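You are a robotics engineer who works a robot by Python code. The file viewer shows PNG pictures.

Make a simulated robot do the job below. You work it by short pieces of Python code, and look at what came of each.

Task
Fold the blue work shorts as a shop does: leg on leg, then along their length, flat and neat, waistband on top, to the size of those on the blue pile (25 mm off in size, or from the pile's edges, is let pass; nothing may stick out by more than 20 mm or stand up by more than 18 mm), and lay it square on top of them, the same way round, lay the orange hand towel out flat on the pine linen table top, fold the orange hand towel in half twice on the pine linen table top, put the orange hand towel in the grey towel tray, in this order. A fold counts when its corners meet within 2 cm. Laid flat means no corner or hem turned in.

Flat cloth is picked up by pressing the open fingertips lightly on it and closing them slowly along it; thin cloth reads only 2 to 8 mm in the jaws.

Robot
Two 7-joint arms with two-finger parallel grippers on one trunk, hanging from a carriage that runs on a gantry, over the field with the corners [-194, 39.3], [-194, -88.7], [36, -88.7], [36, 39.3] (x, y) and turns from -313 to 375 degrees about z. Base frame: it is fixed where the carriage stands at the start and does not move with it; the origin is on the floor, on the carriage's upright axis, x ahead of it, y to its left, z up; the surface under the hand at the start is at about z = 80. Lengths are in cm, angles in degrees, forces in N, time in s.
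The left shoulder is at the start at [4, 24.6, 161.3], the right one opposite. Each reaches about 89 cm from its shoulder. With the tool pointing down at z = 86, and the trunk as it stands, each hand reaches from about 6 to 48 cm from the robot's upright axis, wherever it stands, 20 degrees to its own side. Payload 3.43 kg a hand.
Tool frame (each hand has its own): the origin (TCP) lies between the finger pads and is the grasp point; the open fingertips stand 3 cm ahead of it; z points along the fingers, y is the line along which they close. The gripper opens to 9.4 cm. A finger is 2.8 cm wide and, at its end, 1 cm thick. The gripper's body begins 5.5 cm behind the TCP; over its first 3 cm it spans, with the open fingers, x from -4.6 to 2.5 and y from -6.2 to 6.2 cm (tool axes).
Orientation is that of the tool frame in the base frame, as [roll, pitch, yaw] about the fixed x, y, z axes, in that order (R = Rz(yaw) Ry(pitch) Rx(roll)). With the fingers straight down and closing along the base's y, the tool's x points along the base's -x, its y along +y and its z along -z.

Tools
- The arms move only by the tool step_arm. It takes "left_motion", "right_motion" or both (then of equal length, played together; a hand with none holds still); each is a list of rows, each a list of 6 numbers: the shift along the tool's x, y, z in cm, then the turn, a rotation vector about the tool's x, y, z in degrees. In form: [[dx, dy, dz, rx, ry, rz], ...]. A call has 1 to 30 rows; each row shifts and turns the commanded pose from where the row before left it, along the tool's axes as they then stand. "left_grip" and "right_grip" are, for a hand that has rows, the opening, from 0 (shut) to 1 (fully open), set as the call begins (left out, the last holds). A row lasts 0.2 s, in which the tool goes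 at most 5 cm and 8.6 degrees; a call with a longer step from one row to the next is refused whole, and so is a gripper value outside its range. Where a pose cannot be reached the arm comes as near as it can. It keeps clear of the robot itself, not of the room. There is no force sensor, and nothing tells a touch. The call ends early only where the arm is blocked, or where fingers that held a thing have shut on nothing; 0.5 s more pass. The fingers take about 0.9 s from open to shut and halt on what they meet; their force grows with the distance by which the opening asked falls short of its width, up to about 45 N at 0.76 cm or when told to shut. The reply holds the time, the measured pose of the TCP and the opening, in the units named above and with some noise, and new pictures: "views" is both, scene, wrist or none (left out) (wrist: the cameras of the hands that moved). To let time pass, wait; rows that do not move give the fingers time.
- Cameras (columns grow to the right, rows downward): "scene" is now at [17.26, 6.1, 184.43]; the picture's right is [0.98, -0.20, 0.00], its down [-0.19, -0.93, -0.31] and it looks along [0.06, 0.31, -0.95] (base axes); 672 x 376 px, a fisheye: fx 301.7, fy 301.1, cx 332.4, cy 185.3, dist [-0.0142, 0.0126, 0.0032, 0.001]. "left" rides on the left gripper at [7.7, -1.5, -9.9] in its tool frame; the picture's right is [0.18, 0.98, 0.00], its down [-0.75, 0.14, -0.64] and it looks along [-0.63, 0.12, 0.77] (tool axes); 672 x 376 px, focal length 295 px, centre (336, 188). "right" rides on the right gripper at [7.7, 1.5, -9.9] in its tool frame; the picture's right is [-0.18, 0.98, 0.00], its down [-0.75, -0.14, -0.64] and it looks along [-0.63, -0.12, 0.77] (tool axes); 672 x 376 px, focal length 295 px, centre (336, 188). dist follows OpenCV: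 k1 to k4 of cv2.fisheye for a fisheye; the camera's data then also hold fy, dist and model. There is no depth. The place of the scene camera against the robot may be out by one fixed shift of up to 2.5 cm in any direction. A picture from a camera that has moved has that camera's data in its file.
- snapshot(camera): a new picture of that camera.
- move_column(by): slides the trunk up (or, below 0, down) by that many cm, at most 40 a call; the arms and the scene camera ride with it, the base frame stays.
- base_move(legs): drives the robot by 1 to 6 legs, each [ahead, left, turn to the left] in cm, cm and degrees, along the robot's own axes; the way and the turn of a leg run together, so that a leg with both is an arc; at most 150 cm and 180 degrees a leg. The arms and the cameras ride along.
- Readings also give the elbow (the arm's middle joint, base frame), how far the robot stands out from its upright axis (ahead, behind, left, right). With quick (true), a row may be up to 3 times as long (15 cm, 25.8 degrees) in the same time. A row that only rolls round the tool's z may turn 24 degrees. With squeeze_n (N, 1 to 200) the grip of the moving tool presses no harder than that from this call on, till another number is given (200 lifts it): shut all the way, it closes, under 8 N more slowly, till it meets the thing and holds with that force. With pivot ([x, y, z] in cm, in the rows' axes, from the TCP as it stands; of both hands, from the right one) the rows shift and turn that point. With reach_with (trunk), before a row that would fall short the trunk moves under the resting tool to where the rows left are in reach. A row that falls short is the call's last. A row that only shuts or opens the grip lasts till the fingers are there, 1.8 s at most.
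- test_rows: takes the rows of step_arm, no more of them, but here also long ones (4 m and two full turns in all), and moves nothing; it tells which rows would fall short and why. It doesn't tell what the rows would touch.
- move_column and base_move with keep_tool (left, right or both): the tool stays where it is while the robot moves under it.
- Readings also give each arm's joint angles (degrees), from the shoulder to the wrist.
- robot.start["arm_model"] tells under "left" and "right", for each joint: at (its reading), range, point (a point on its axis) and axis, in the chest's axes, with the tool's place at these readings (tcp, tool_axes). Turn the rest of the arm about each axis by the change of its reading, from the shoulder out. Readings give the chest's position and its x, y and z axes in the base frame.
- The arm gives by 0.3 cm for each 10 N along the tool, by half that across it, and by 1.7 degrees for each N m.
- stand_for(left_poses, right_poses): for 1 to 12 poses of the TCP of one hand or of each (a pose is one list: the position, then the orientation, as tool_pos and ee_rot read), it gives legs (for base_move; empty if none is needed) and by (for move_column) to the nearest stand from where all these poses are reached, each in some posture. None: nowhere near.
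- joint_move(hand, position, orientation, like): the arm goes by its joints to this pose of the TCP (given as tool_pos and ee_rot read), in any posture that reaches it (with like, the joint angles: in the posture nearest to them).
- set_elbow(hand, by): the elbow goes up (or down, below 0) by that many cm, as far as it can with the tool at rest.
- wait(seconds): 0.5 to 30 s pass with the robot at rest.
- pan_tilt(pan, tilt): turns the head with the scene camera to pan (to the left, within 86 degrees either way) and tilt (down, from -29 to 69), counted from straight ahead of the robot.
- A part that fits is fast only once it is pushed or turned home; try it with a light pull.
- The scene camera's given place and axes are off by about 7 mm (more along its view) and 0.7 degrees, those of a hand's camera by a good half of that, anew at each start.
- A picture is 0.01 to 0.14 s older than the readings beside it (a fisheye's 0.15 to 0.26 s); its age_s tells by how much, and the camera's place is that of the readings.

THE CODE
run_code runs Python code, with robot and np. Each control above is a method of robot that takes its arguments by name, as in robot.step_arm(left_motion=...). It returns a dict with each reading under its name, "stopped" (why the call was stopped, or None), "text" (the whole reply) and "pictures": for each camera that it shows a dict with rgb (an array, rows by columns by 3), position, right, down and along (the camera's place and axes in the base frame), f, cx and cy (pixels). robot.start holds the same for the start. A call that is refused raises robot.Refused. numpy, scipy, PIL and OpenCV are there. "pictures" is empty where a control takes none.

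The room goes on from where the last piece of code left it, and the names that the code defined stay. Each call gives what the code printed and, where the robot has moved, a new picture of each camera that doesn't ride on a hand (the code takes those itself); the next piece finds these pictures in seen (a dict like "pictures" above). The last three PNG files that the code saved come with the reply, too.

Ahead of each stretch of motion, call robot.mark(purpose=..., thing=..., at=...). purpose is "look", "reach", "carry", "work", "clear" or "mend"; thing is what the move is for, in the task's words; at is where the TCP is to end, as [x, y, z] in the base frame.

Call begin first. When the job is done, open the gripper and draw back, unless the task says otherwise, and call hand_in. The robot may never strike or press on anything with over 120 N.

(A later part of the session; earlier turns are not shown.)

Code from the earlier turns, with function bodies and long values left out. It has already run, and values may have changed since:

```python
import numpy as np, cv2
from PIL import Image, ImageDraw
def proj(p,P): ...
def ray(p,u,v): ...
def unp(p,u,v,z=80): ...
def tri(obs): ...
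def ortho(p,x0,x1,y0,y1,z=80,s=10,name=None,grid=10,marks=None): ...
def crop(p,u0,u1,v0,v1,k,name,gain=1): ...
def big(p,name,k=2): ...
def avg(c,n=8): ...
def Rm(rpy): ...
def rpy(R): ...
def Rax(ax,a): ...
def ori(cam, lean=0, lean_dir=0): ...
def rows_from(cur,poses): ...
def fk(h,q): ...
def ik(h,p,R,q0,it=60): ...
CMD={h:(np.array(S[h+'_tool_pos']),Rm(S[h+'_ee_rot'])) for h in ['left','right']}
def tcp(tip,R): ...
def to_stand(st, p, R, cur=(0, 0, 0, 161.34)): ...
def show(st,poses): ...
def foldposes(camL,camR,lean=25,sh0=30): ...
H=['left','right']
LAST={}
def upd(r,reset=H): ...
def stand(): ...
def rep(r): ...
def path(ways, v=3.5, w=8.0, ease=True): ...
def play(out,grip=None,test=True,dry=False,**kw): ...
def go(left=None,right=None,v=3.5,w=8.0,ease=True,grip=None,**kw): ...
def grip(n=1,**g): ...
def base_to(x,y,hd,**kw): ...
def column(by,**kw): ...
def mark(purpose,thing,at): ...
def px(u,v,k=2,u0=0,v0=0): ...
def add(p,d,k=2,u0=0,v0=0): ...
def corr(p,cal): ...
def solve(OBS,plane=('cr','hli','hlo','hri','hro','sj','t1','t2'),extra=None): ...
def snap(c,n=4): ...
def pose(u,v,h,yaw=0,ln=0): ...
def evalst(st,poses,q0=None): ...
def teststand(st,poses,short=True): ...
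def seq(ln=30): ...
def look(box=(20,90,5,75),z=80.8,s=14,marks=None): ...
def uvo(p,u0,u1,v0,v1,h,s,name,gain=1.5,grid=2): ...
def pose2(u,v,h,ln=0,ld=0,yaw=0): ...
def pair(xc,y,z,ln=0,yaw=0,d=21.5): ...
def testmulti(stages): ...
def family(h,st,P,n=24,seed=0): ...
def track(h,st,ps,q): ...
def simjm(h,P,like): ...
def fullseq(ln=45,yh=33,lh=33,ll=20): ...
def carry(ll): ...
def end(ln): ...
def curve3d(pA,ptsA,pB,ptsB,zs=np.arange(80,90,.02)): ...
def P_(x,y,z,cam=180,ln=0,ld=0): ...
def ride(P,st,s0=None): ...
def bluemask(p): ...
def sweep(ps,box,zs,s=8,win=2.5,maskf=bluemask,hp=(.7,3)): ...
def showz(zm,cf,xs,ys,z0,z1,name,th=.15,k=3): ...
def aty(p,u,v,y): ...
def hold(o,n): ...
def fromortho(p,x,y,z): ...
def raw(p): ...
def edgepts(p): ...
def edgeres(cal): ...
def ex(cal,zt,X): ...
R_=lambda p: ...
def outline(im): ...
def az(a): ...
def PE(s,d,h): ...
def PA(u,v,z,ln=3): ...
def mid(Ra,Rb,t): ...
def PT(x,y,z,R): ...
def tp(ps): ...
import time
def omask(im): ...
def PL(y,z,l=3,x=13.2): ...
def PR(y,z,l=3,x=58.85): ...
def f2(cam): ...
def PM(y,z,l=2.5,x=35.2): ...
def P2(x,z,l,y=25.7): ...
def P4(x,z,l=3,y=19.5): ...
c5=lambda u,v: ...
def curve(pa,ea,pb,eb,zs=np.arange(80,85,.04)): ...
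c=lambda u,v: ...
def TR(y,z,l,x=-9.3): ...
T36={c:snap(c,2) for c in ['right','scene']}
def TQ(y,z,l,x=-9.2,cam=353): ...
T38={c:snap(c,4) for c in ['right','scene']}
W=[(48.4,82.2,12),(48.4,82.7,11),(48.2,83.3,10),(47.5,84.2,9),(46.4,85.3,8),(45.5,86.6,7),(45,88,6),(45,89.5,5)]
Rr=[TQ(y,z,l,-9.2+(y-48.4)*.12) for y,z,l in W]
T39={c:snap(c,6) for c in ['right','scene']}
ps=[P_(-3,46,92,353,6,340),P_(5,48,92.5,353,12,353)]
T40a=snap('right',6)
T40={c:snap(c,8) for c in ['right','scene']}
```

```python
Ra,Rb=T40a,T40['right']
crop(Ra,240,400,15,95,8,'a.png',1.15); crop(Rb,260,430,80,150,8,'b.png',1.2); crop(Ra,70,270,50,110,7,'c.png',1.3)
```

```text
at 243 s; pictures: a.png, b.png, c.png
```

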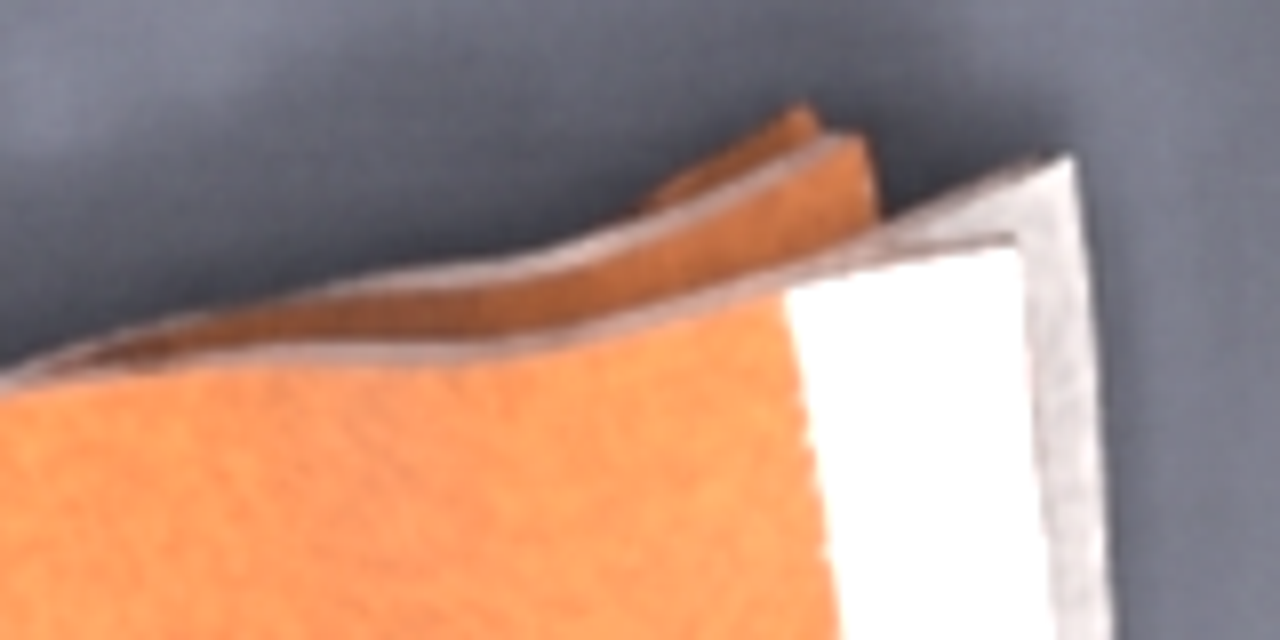

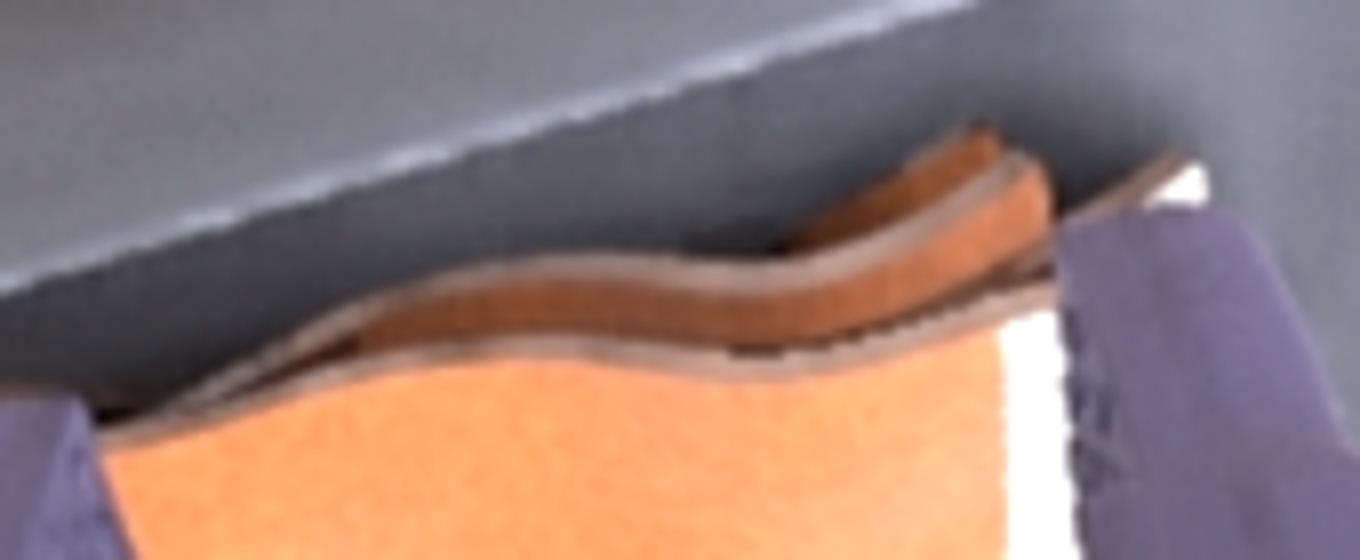

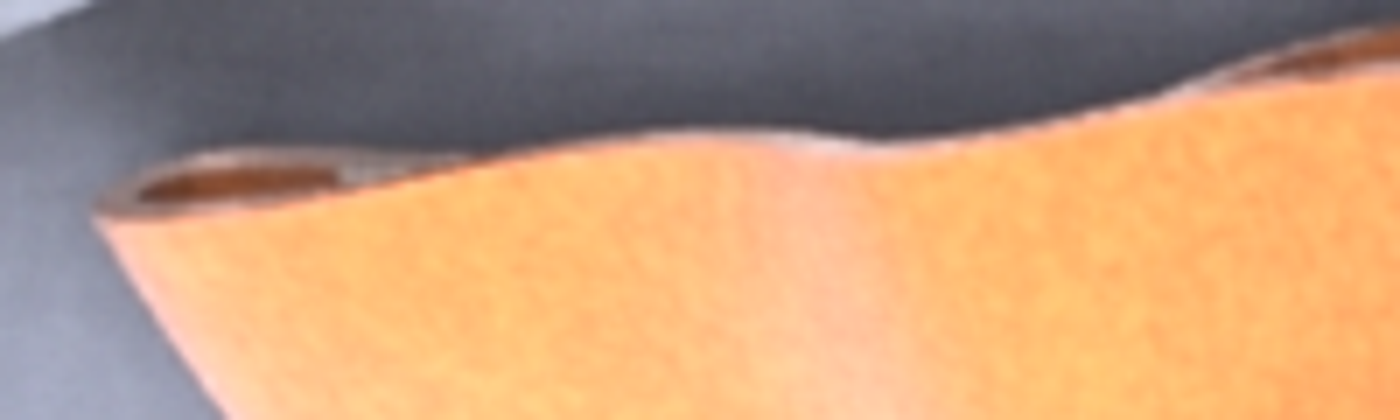

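```python
ca=lambda u,v: px(u,v,8,240,15); cb=lambda u,v: px(u,v,8,260,80)
for n,a,b in [('c1',(803,108),(988,130)),('c2',(862,137),(1038,168)),('c3',(1075,158),(1203,162))]:
    X,e=tri([(Ra,*ca(*a)),(Rb,*cb(*b))]); print(n,X.round(2),e)
X,e=tri([(Ra,*ca(783,292)),(Rb,*cb(998,325))]); print('hem bnd',X.round(2),e); print('c4',unp(Ra,*ca(1020,248),X[2]-.2).round(2))
X,e=tri([(Ra,*px(168,162)),(Rb,*px(347,287))]); print('crease',X.round(2),e)
X,e=tri([(Ra,*px(762,388)),(T39['right'],*px(722,354))]); print('far top corner',X.round(2),e)
X,e=tri([(Ra,*px(772,347)),(T39['right'],*px(741,307))]); print('far bottom corner',X.round(2),e)
ea=[px(*p) for p in [(168,162),(210,158),(260,149),(320,141),(360,144),(390,145),(430,139),(470,130),(520,123),(570,122),(620,117),(676,103)]]
eb=[px(*p) for p in [(347,287),(390,283),(430,270),(470,264),(502,266),(546,272),(580,262),(620,251),(660,249),(710,255),(740,250),(770,241)]]
curve(Ra,ea,Rb,eb,np.arange(80.5,87,.04))
```

```text
c1 [-1.74 45.3  80.98] [array([-0.1,  0.1]), array([ 0. , -0.1])]
c2 [-1.93 44.86 81.59] [array([-0.4,  0.3]), array([ 0.3, -0.2])]
c3 [-2.8  43.13 81.14] [array([-0.1,  0.1]), array([ 0.1, -0.1])]
hem bnd [-2.25 45.64 83.54] [array([-0.1,  0.1]), array([ 0.1, -0.1])]
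c4 [-2.56 43.72 83.34]
crease [ 1.03 63.86 83.04] [array([-0.6,  0.5]), array([ 0.4, -0.5])]
far top corner [-16.89  45.65  83.21] [array([-0.1,  0.1]), array([ 0.1, -0.1])]
far bottom corner [-16.4   44.78  80.97] [array([ 0.1, -0.1]), array([-0.2,  0.1])]
   [ 1.08 63.6  83.22] 0.1
   [ 0.75 62.   83.26] 0.1
   [ 0.35 60.54 82.66] 0.1
   [-0.11 58.43 82.42] 0.1
   [-0.57 56.96 82.66] 0.1
   [-0.77 55.64 83.18] 0.2
   [-1.01 54.18 83.18] 0.1
   [-1.25 52.85 82.82] 0.1
   [-1.6 51.1 82.7] 0.2
   [-1.95 49.31 83.1 ] 0.2
   [-2.05 47.47 83.78] 0.2
   [-2.26 45.62 83.54] 0.1
at 243 s; pictures: none, as the robot has not moved
```

```python
R39=T39['right']
# finger profile in tool axes (near face x=1.4)
P=CMD['right']
for uv in [(787,220),(835,218),(857,272),(888,277),(930,358),(985,452),(1003,454),(1025,490)]:
    d=P[1].T@ray(Rb,*px(*uv)); o=P[1].T@(Rb['position']-P[0]); q=o+d*(1.4-o[0])/d[0]; print(uv,'y-w/2=%.2f  up from tip=%.2f'%(q[1]-2.69,3-q[2]))
print('rim inner'); curve(Ra,[px(*p) for p in [(884,10),(887,100),(890,200)]],Rb,[px(*p) for p in [(943,125),(941,220),(938,340)]],np.arange(83,88,.05))
print([unp(R39,*px(*p),85.8).round(2) for p in [(868,10),(878,130),(887,250)]],[unp(Ra,*px(*p),85.8).round(2) for p in [(884,10),(887,100),(890,200),(893,270)]],[unp(Rb,*px(*p),85.8).round(2) for p in [(943,135),(941,220),(938,340)]])
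print('rim corner',tri([(Rb,*px(122,352)),(T40['scene'],*proj(T40['scene'],[2.4,73.6,85.8]))])[0].round(1))
print('layer3 edge'); curve(Ra,[px(*p) for p in [(752,110),(758,170),(763,230),(765,280),(764,330)]],R39,[px(*p) for p in [(700,0),(709,80),(718,160),(723,220),(727,290),(726,340)]],np.arange(80.5,85,.04))
print('layer4 edge'); curve(Ra,[px(*p) for p in [(740,150),(745,220),(751,290),(757,350)]],R39,[px(*p) for p in [(671,0),(683,90),(692,170),(702,250),(714,325),(720,352)]],np.arange(80.5,85,.04))
big(snap('left',4),'a.png'); ortho(Ra,-22,5,38,72,82.3,30,'b.png',grid=2)
```

```text
(787, 220) y-w/2=-0.03  up from tip=0.94
(835, 218) y-w/2=0.87  up from tip=1.21
(857, 272) y-w/2=0.80  up from tip=3.31
(888, 277) y-w/2=1.23  up from tip=3.61
(930, 358) y-w/2=1.19  up from tip=5.78
(985, 452) y-w/2=1.23  up from tip=7.54
(1003, 454) y-w/2=1.40  up from tip=7.60
(1025, 490) y-w/2=1.41  up from tip=8.12
rim inner
   [-1.13 39.29 84.8 ] 0.1
   [-3.18 39.53 85.75] 0.1
   [-5.76 39.84 86.85] 0.1
[array([-6.14, 39.56, 85.8 ]), array([-8.86, 39.56, 85.8 ]), array([-12.34,  39.59,  85.8 ])] [array([-0.8 , 39.51, 85.8 ]), array([-3.16, 39.55, 85.8 ]), array([-6.44, 39.61, 85.8 ]), array([-9.33, 39.64, 85.8 ])] [array([ 1.98, 39.69, 85.8 ]), array([-1.46, 39.6 , 85.8 ]), array([-8.35, 39.43, 85.8 ])]
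rim corner [ 2.5 73.8 85.1]
layer3 edge
   [-4.48 43.29 80.5 ] 21.7
   [-6.14 43.54 81.98] 0.1
   [-8.58 43.86 82.3 ] 0.0
   [-11.17  44.27  82.18] 0.0
   [-14.44  44.91  81.74] 0.1
layer4 edge
   [-5.07 44.02 82.18] 3.2
   [-7.32 44.41 83.26] 0.1
   [-10.3   44.85  83.74] 0.1
   [-13.47  45.27  84.02] 0.1
at 243 s; pictures: a.png, b.png
```

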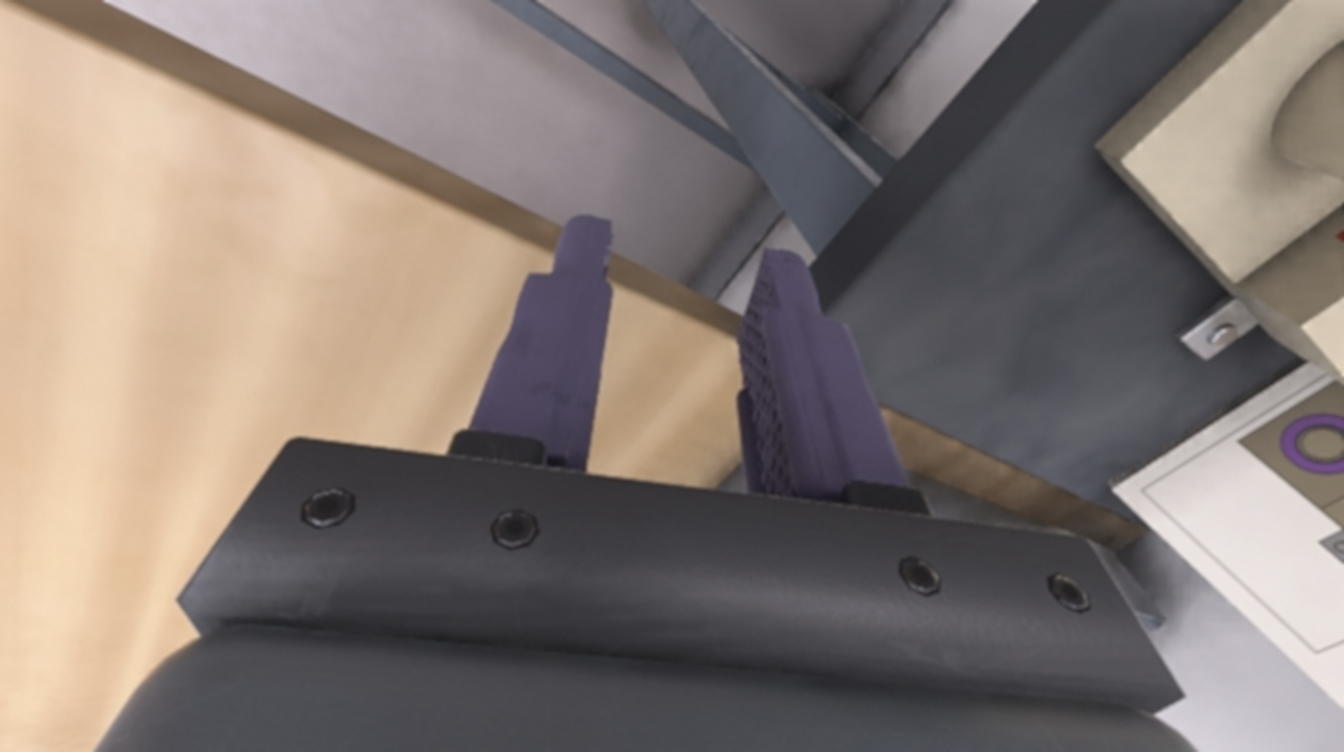

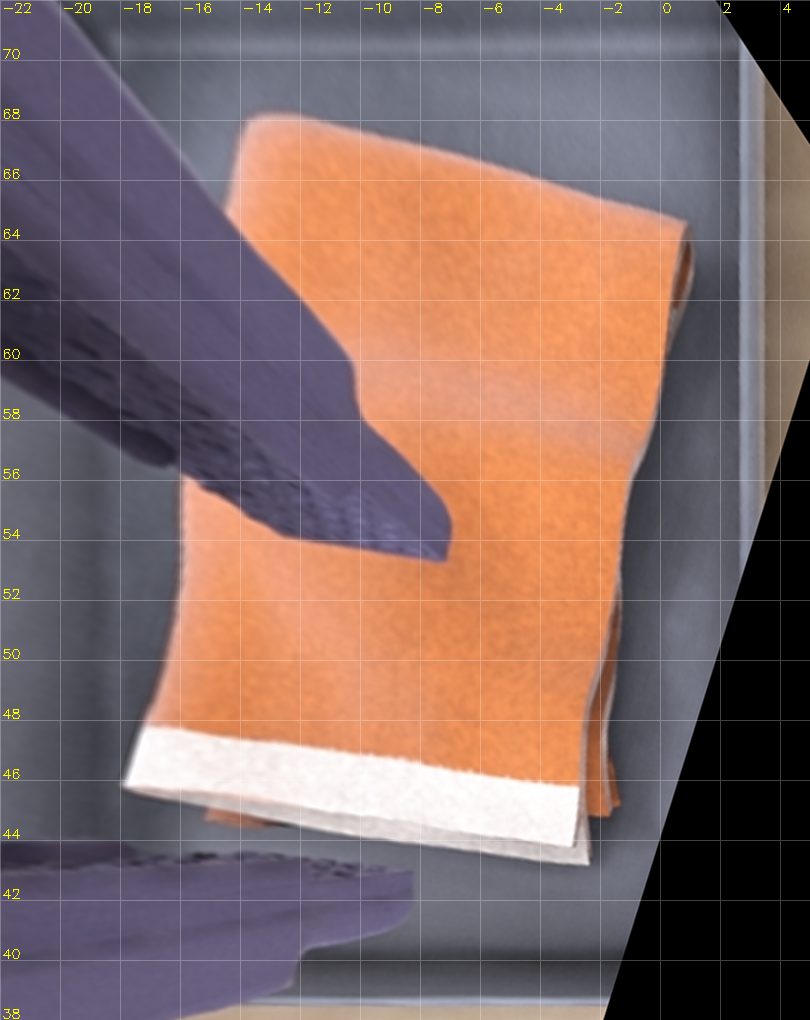

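```python
def orm(p):
    im=p['rgb'].astype(float); return ((im[...,0]-im[...,2])>50)&((im[...,0]-im[...,1])>35)
zm,cf,xs,ys=sweep([Ra,R39,Rb],(-20,3,42,70),np.arange(81,86,.1),s=10,win=2.2,maskf=orm,hp=(.8,3.5))
showz(zm,cf,xs,ys,81.5,85.5,'a.png',th=.12,k=4)
crop(Rb,160,300,110,160,9,'b.png',1.5)
crop(T36['scene'],340,450,225,335,9,'c.png',1.2)
```

```text
at 243 s; pictures: a.png, b.png, c.png
```

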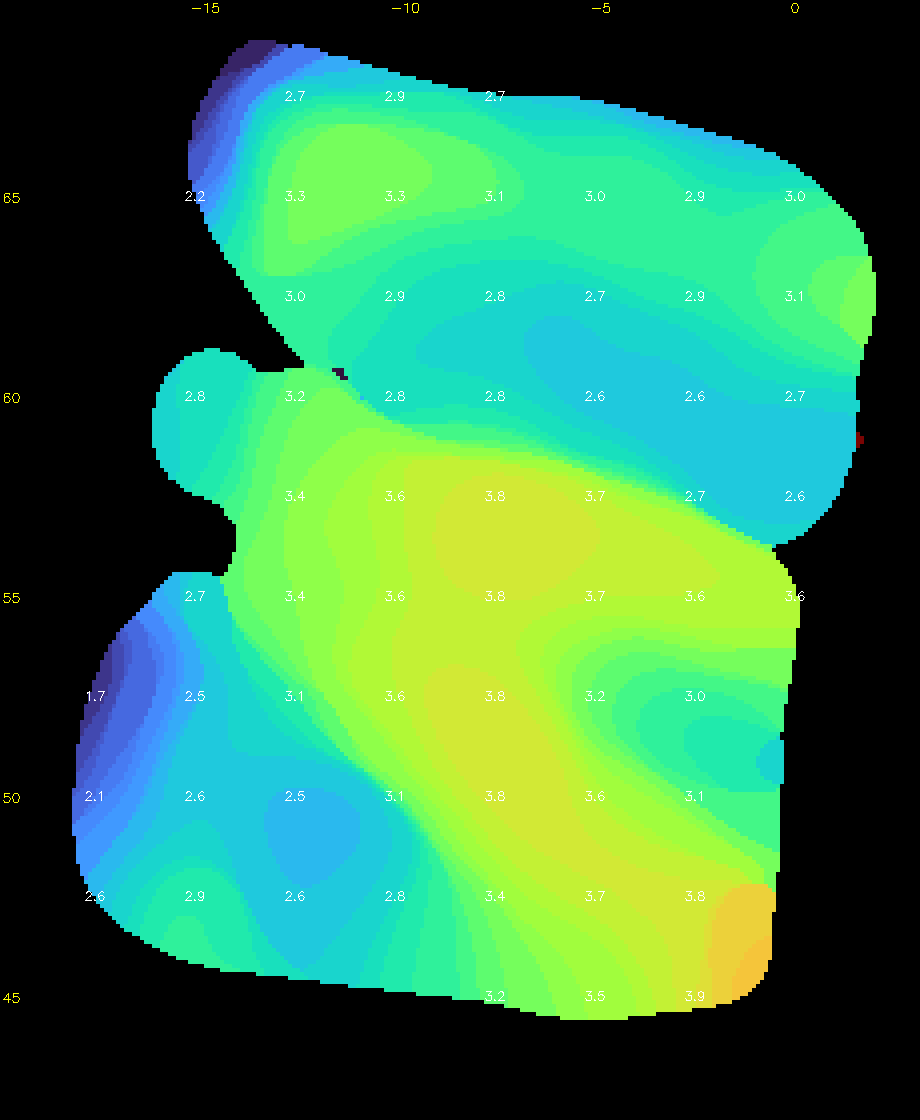

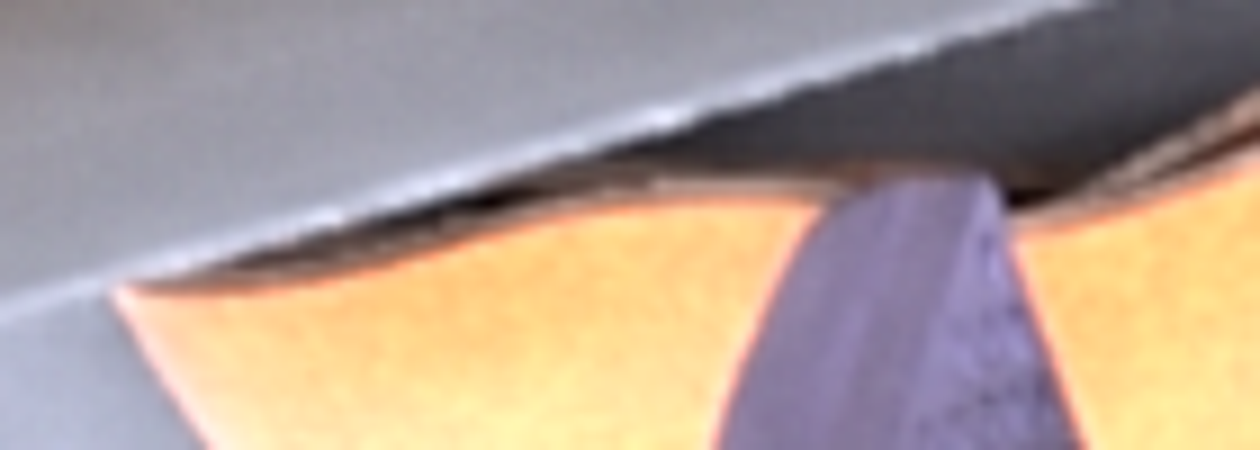

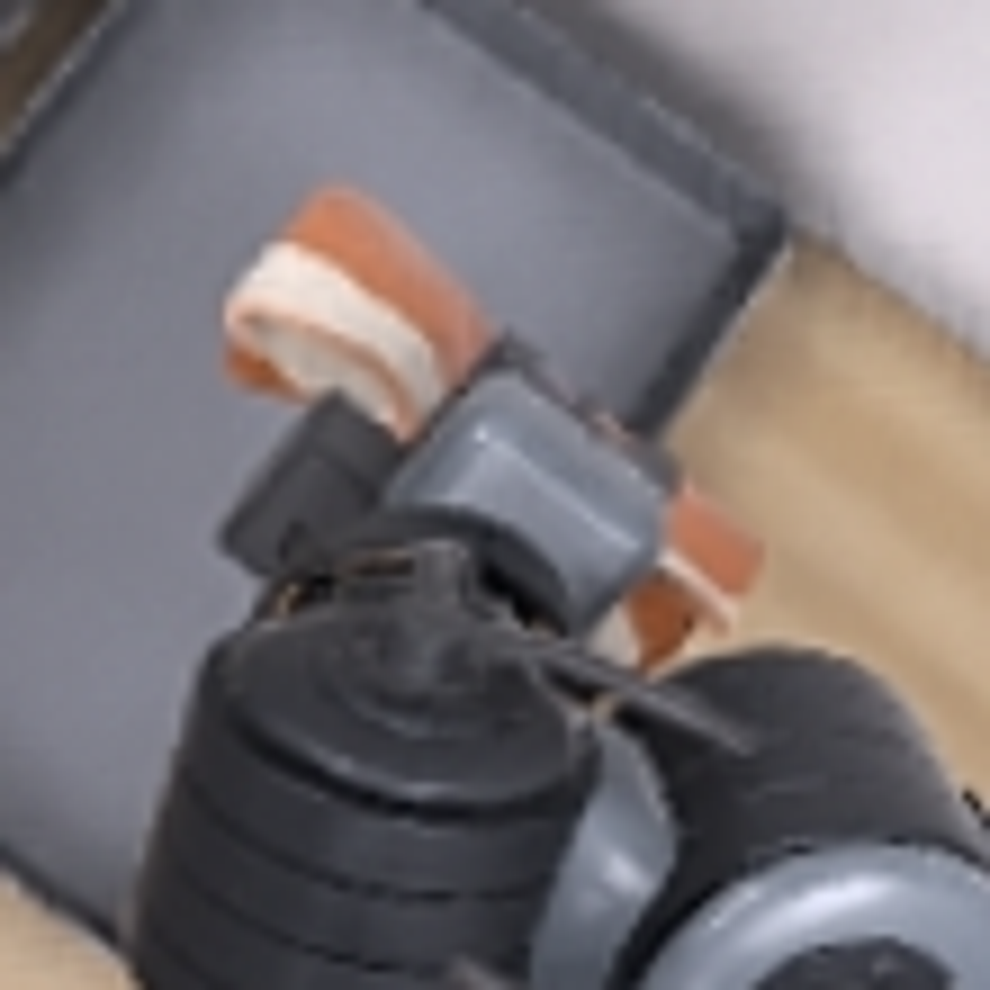

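```python
def TG(y,z,l,x=-9.9,cam=351): return P_(x+(y-46.5)*np.tan(np.radians(360-cam)),y,z,cam,l,cam-90)
Lk=P_(-26,30,99,246,40,246)
seq=[P_(-3,47,90,352,8,300),TG(46.6,86,11),TG(46.6,81,11),TG(48.5,80.9,17),P_(-9.3,55,90,355,18,265),P_(-9,64,101,360,18,270),TR(68,107,18,-8.8),TR(68.5,104,18,-8.8),TR(57,94,18,-8.8),TR(47.5,82,14,-8.8)]
print(teststand(stand(),[(Lk,p) for p in seq]))
go(left=[P_(-27,28.5,92,222,18,265),Lk],dry=True); print(LAST['left_joint angles'])
```

```text
every row is in reach
9 rows: every row is in reach
[20.5, 50.1, -110.5, 110.3, 10.4, -59.2, 4.1]
at 243 s; pictures: scene
```

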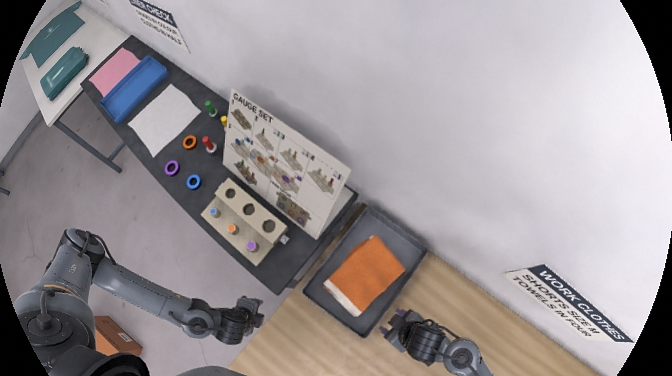

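```python
mark('mend','orange hand towel',TG(46.6,85.5,11)[0])
r=go(left=[P_(-27,28.5,92,222,18,265),Lk],right=[P_(-4,47,90.5,352,8,300),TG(46.6,85.8,11)],v=3,w=7.5,grip={'left':9.4,'right':6.4})
T41={c:snap(c,6) for c in H}; big(T41['left'],'a.png'); big(T41['right'],'b.png'); ortho(T41['right'],-20,0,38,58,82,45,'c.png',grid=1)
```

```text
t=245.7 stop=None | l [-26.74  28.24 101.27] err [ 0.04  0.   -0.03] w=9.37 | r [-10.01  46.02  88.75] err [-0.04 -0.01  0.01] w=6.38
at 246 s; pictures: scene, a.png, b.png, c.png
```

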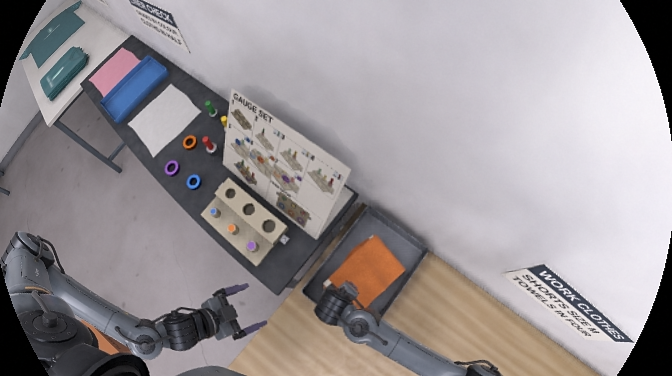

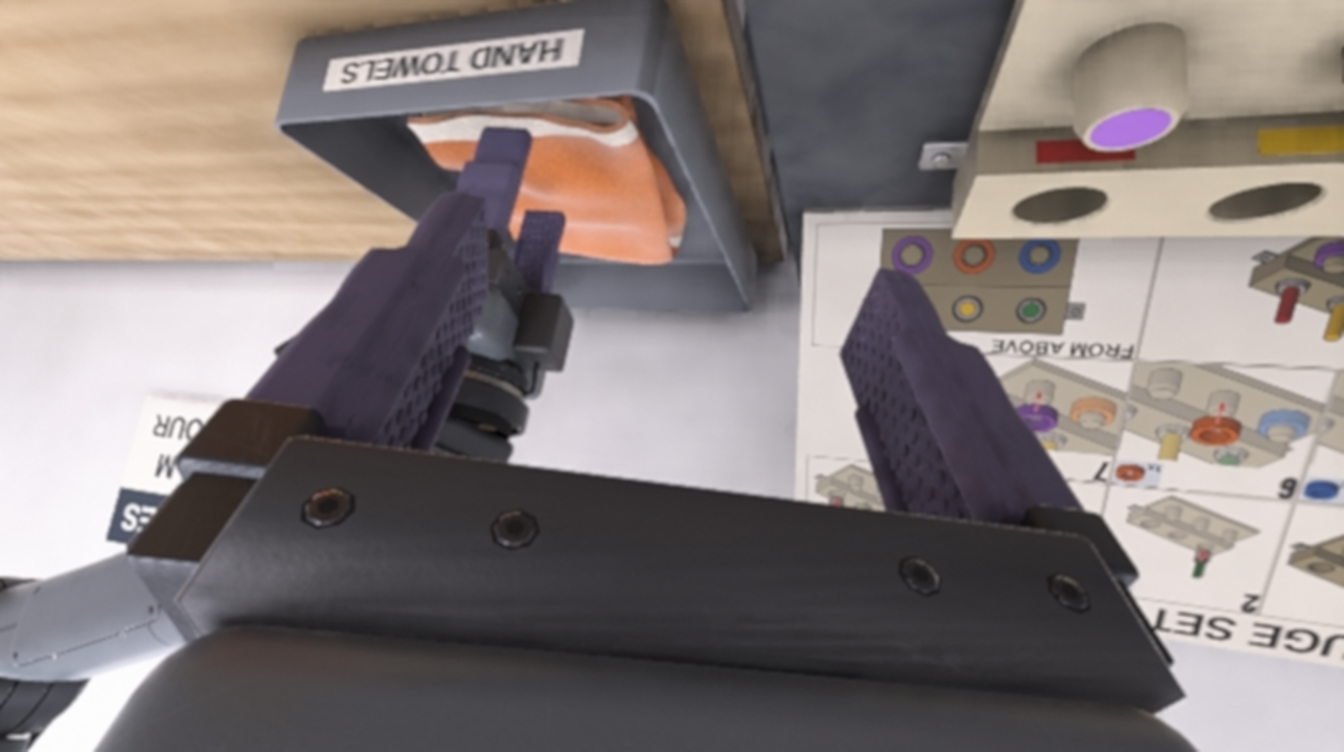

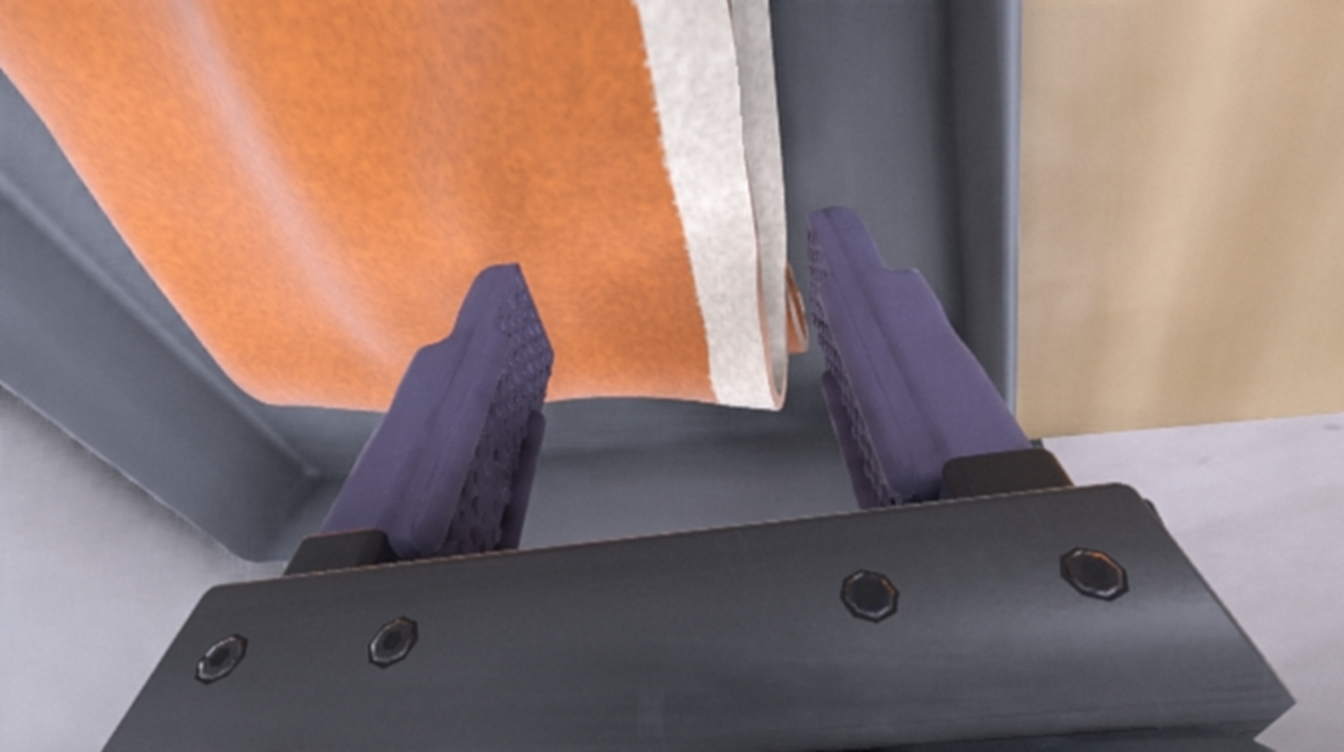

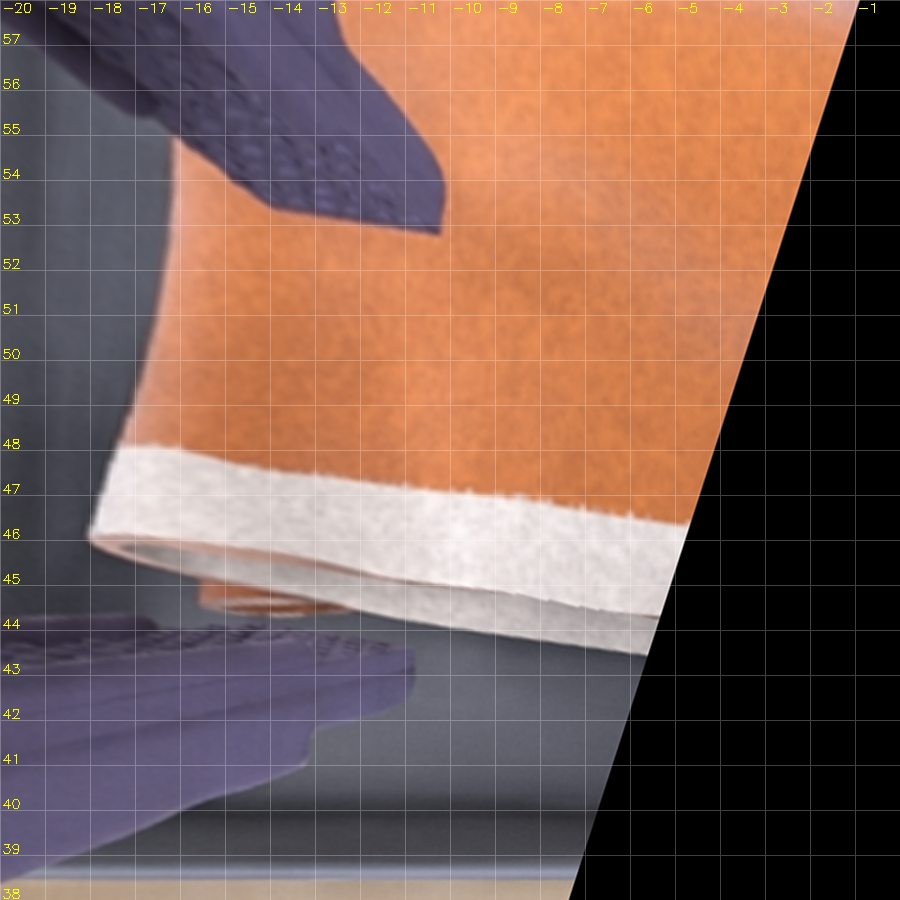

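```python
mark('mend','orange hand towel',TG(48.6,80.9,17)[0])
r=go(right=[TG(46.6,82.6,11),TG(46.6,81.05,11)],v=[1.5,.7],ease=False)
r=play({'right':[TG(47.15,81.0,13),TG(47.7,80.97,15)]},grip={'right':4.2},test=False)
T42=snap('right',3); big(T42,'c.png')
r=play({'right':[TG(48.2,80.93,16.5),TG(48.6,80.9,17),TG(48.6,80.9,17)]},grip={'right':0},test=False)
T43={c:snap(c,4) for c in H}; crop(T43['left'],130,390,0,170,5,'a.png'); big(T43['right'],'b.png')
```

```text
t=247.1 stop=None | l [-26.72  28.27 101.26] err [ 0.06  0.03 -0.04] w=9.37 | r [-9.99 46.02 84.2 ] err [-0.02 -0.01  0.21] w=6.40
t=248.1 stop=None | l [-26.74  28.25 101.26] err [ 0.04  0.01 -0.04] w=9.37 | r [-9.92 46.91 84.13] err [-0.09 -0.02  0.26] w=4.22
t=249.7 stop=None | l [-26.76  28.34 101.26] err [ 0.02  0.1  -0.04] w=9.37 | r [-9.95 47.82 84.27] err [-0.25  0.09  0.5 ] w=1.51
at 250 s; pictures: scene, c.png, a.png, b.png
```

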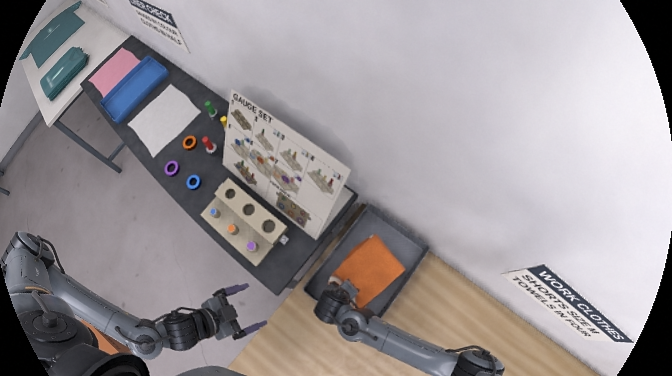

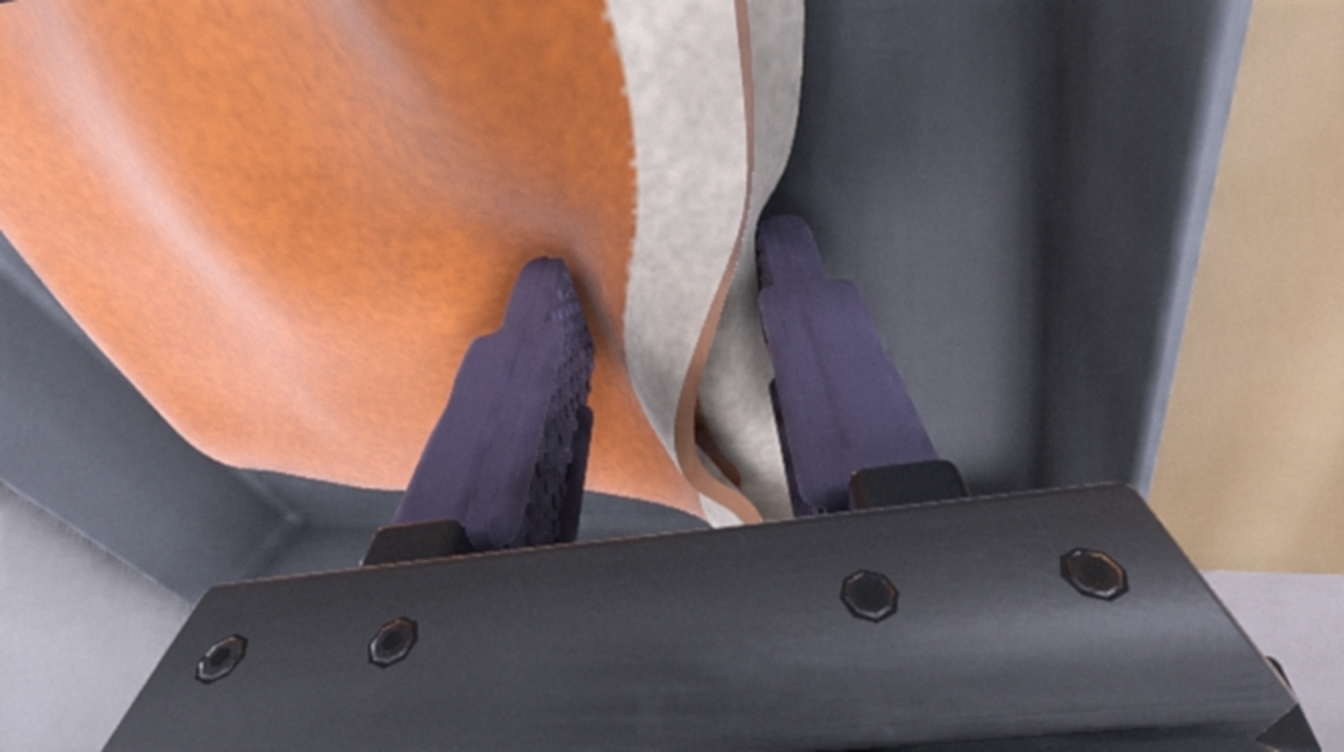

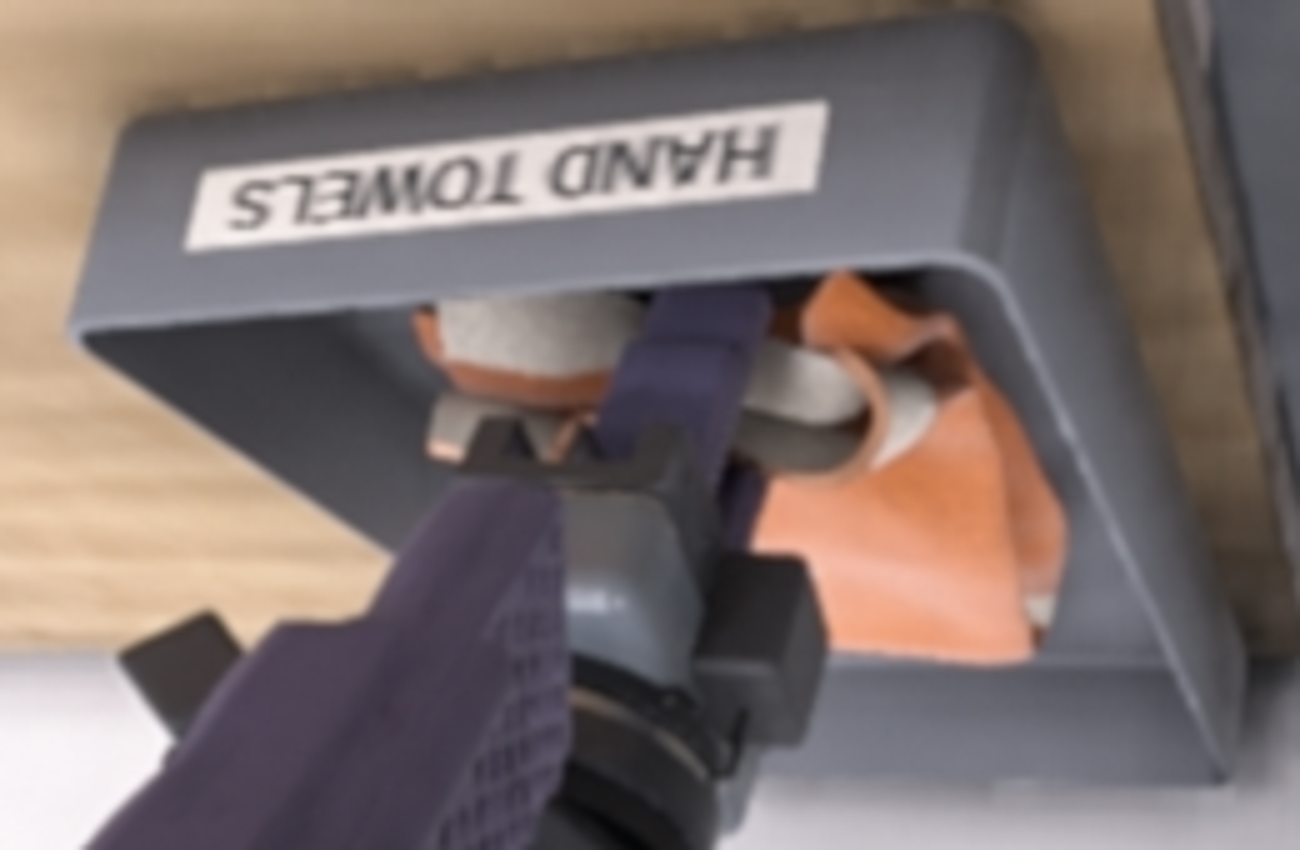

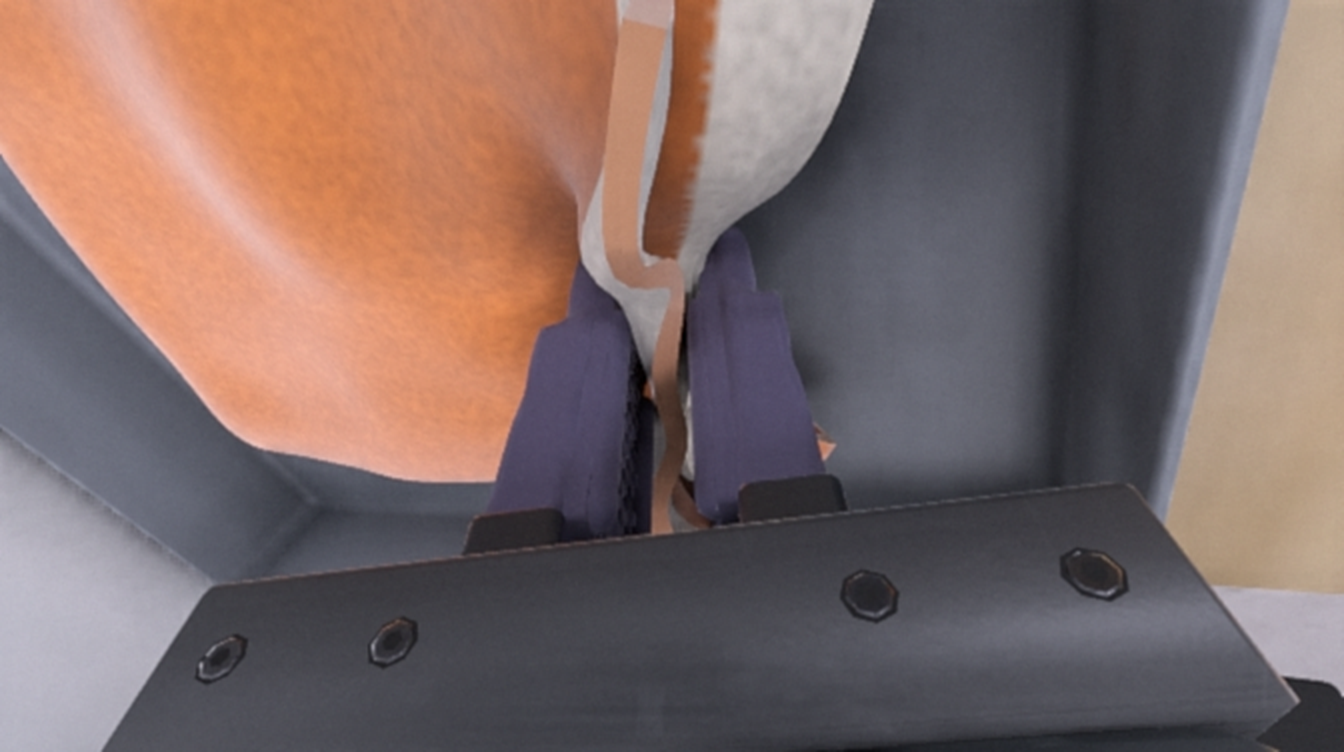

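```python
ps=[TG(49.3,84,17),P_(-9.3,54.5,91,355,18,265),P_(-9,62.5,100.5,360,18,270),TR(67,106.5,18,-8.8)]
oc=path({'right':ps},v=[1.3,2.4,2.4,1.8],w=6)
play(oc,dry=True)
mark('mend','orange hand towel',ps[-1][0])
n1=7
r=play({'right':oc['right'][:n1]})
T44={c:snap(c,2) for c in H}; crop(T44['left'],170,430,20,240,4,'a.png'); big(T44['right'],'b.png')
```

```text
17 rows: every row is in reach
t=251.6 stop=None | l [-26.78  28.22 101.31] err [ 0.   -0.02  0.01] w=9.37 | r [-9.37 53.81 94.33] err [-0.   -0.07  0.09] w=1.39
at 252 s; pictures: scene, a.png, b.png
```

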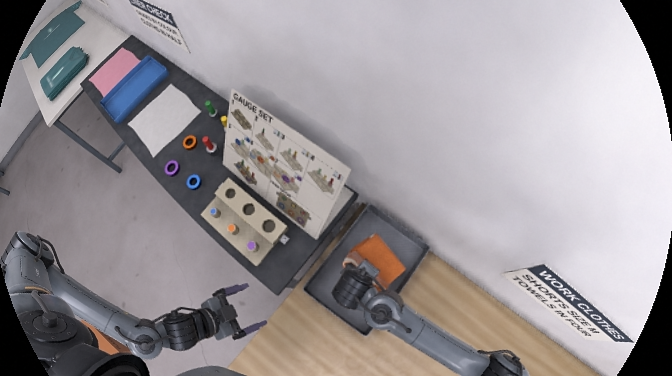

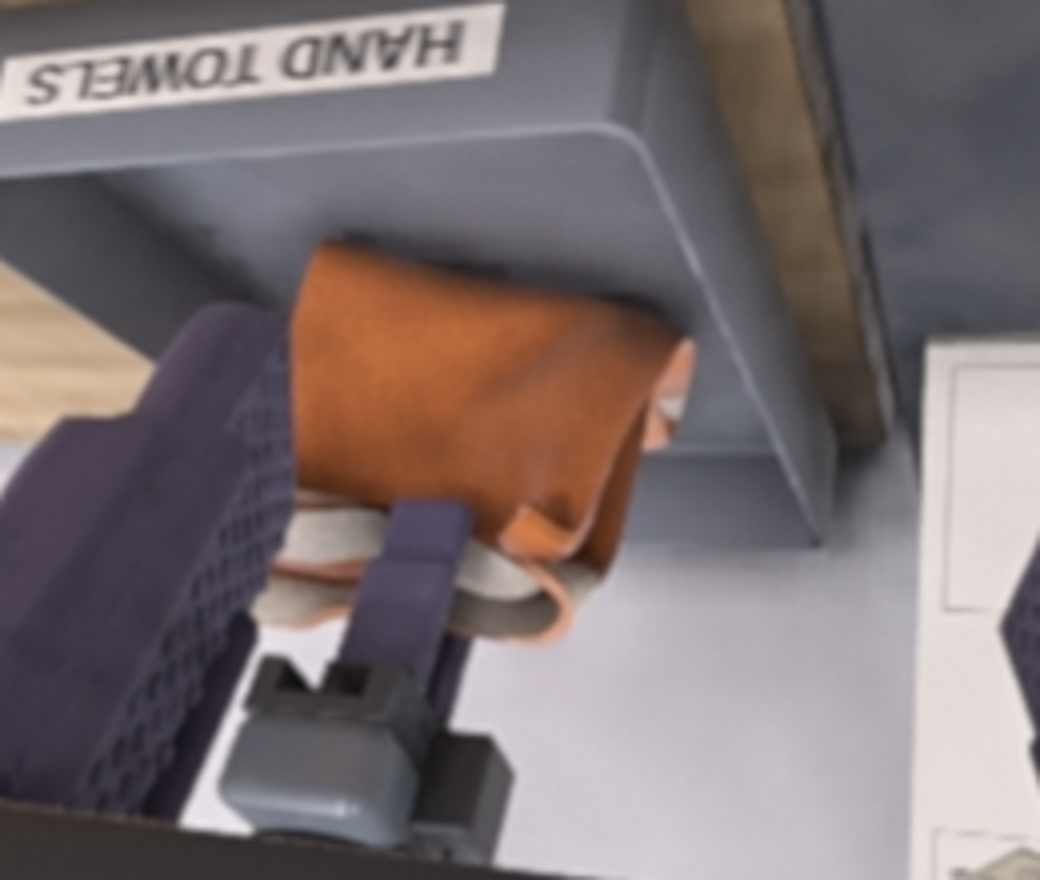

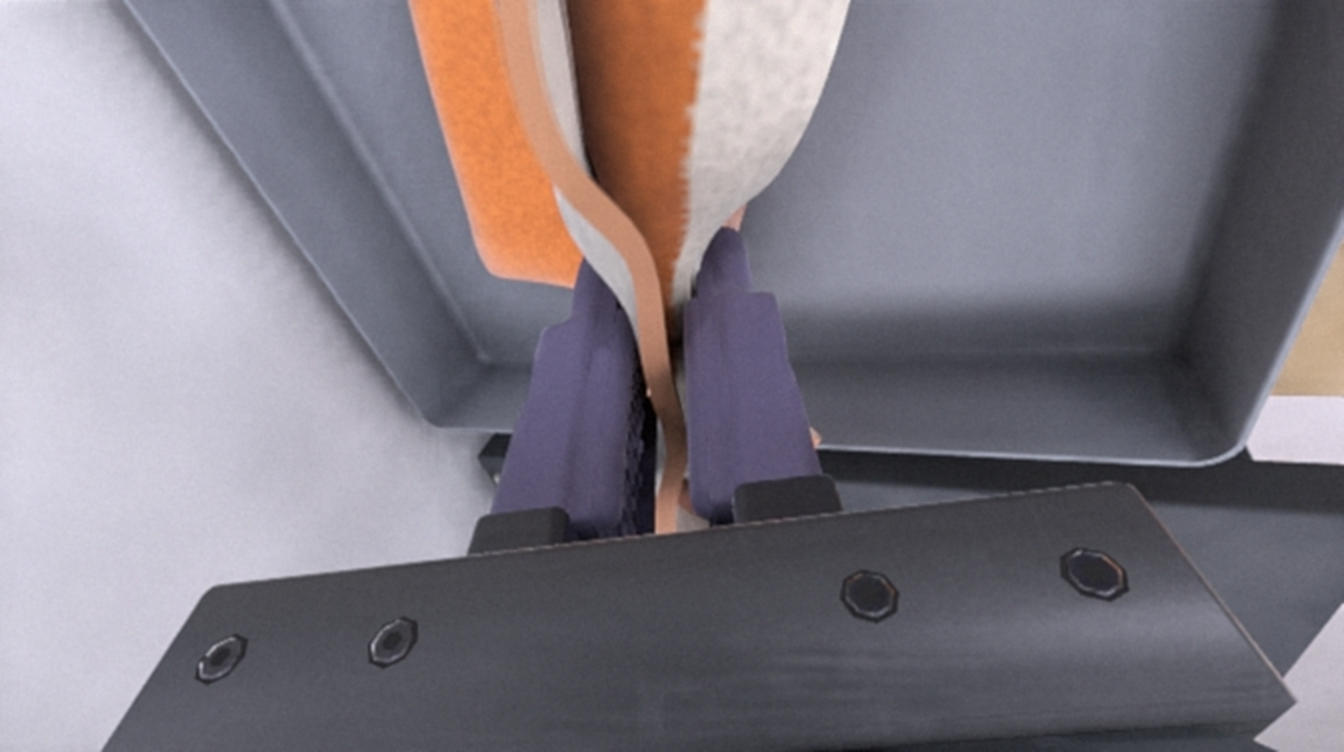

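```python
r=play({'right':oc['right'][n1:]})
time.sleep(2)
T45={c:snap(c,3) for c in H+['scene']}
im=np.rot90(T45['left']['rgb'][70:250,210:400],2); Image.fromarray(im).resize((190*6,180*6),Image.BICUBIC).save('a.png'); big(T45['right'],'b.png'); crop(T45['scene'],320,440,195,315,8,'c.png',1.2)
```

```text
t=254.8 stop=None | l [-26.76  28.24 101.29] err [ 0.02  0.   -0.01] w=9.37 | r [ -8.77  66.04 109.38] err [ 0.03 -0.03  0.03] w=1.39
at 257 s; pictures: scene, a.png, b.png, c.png
```

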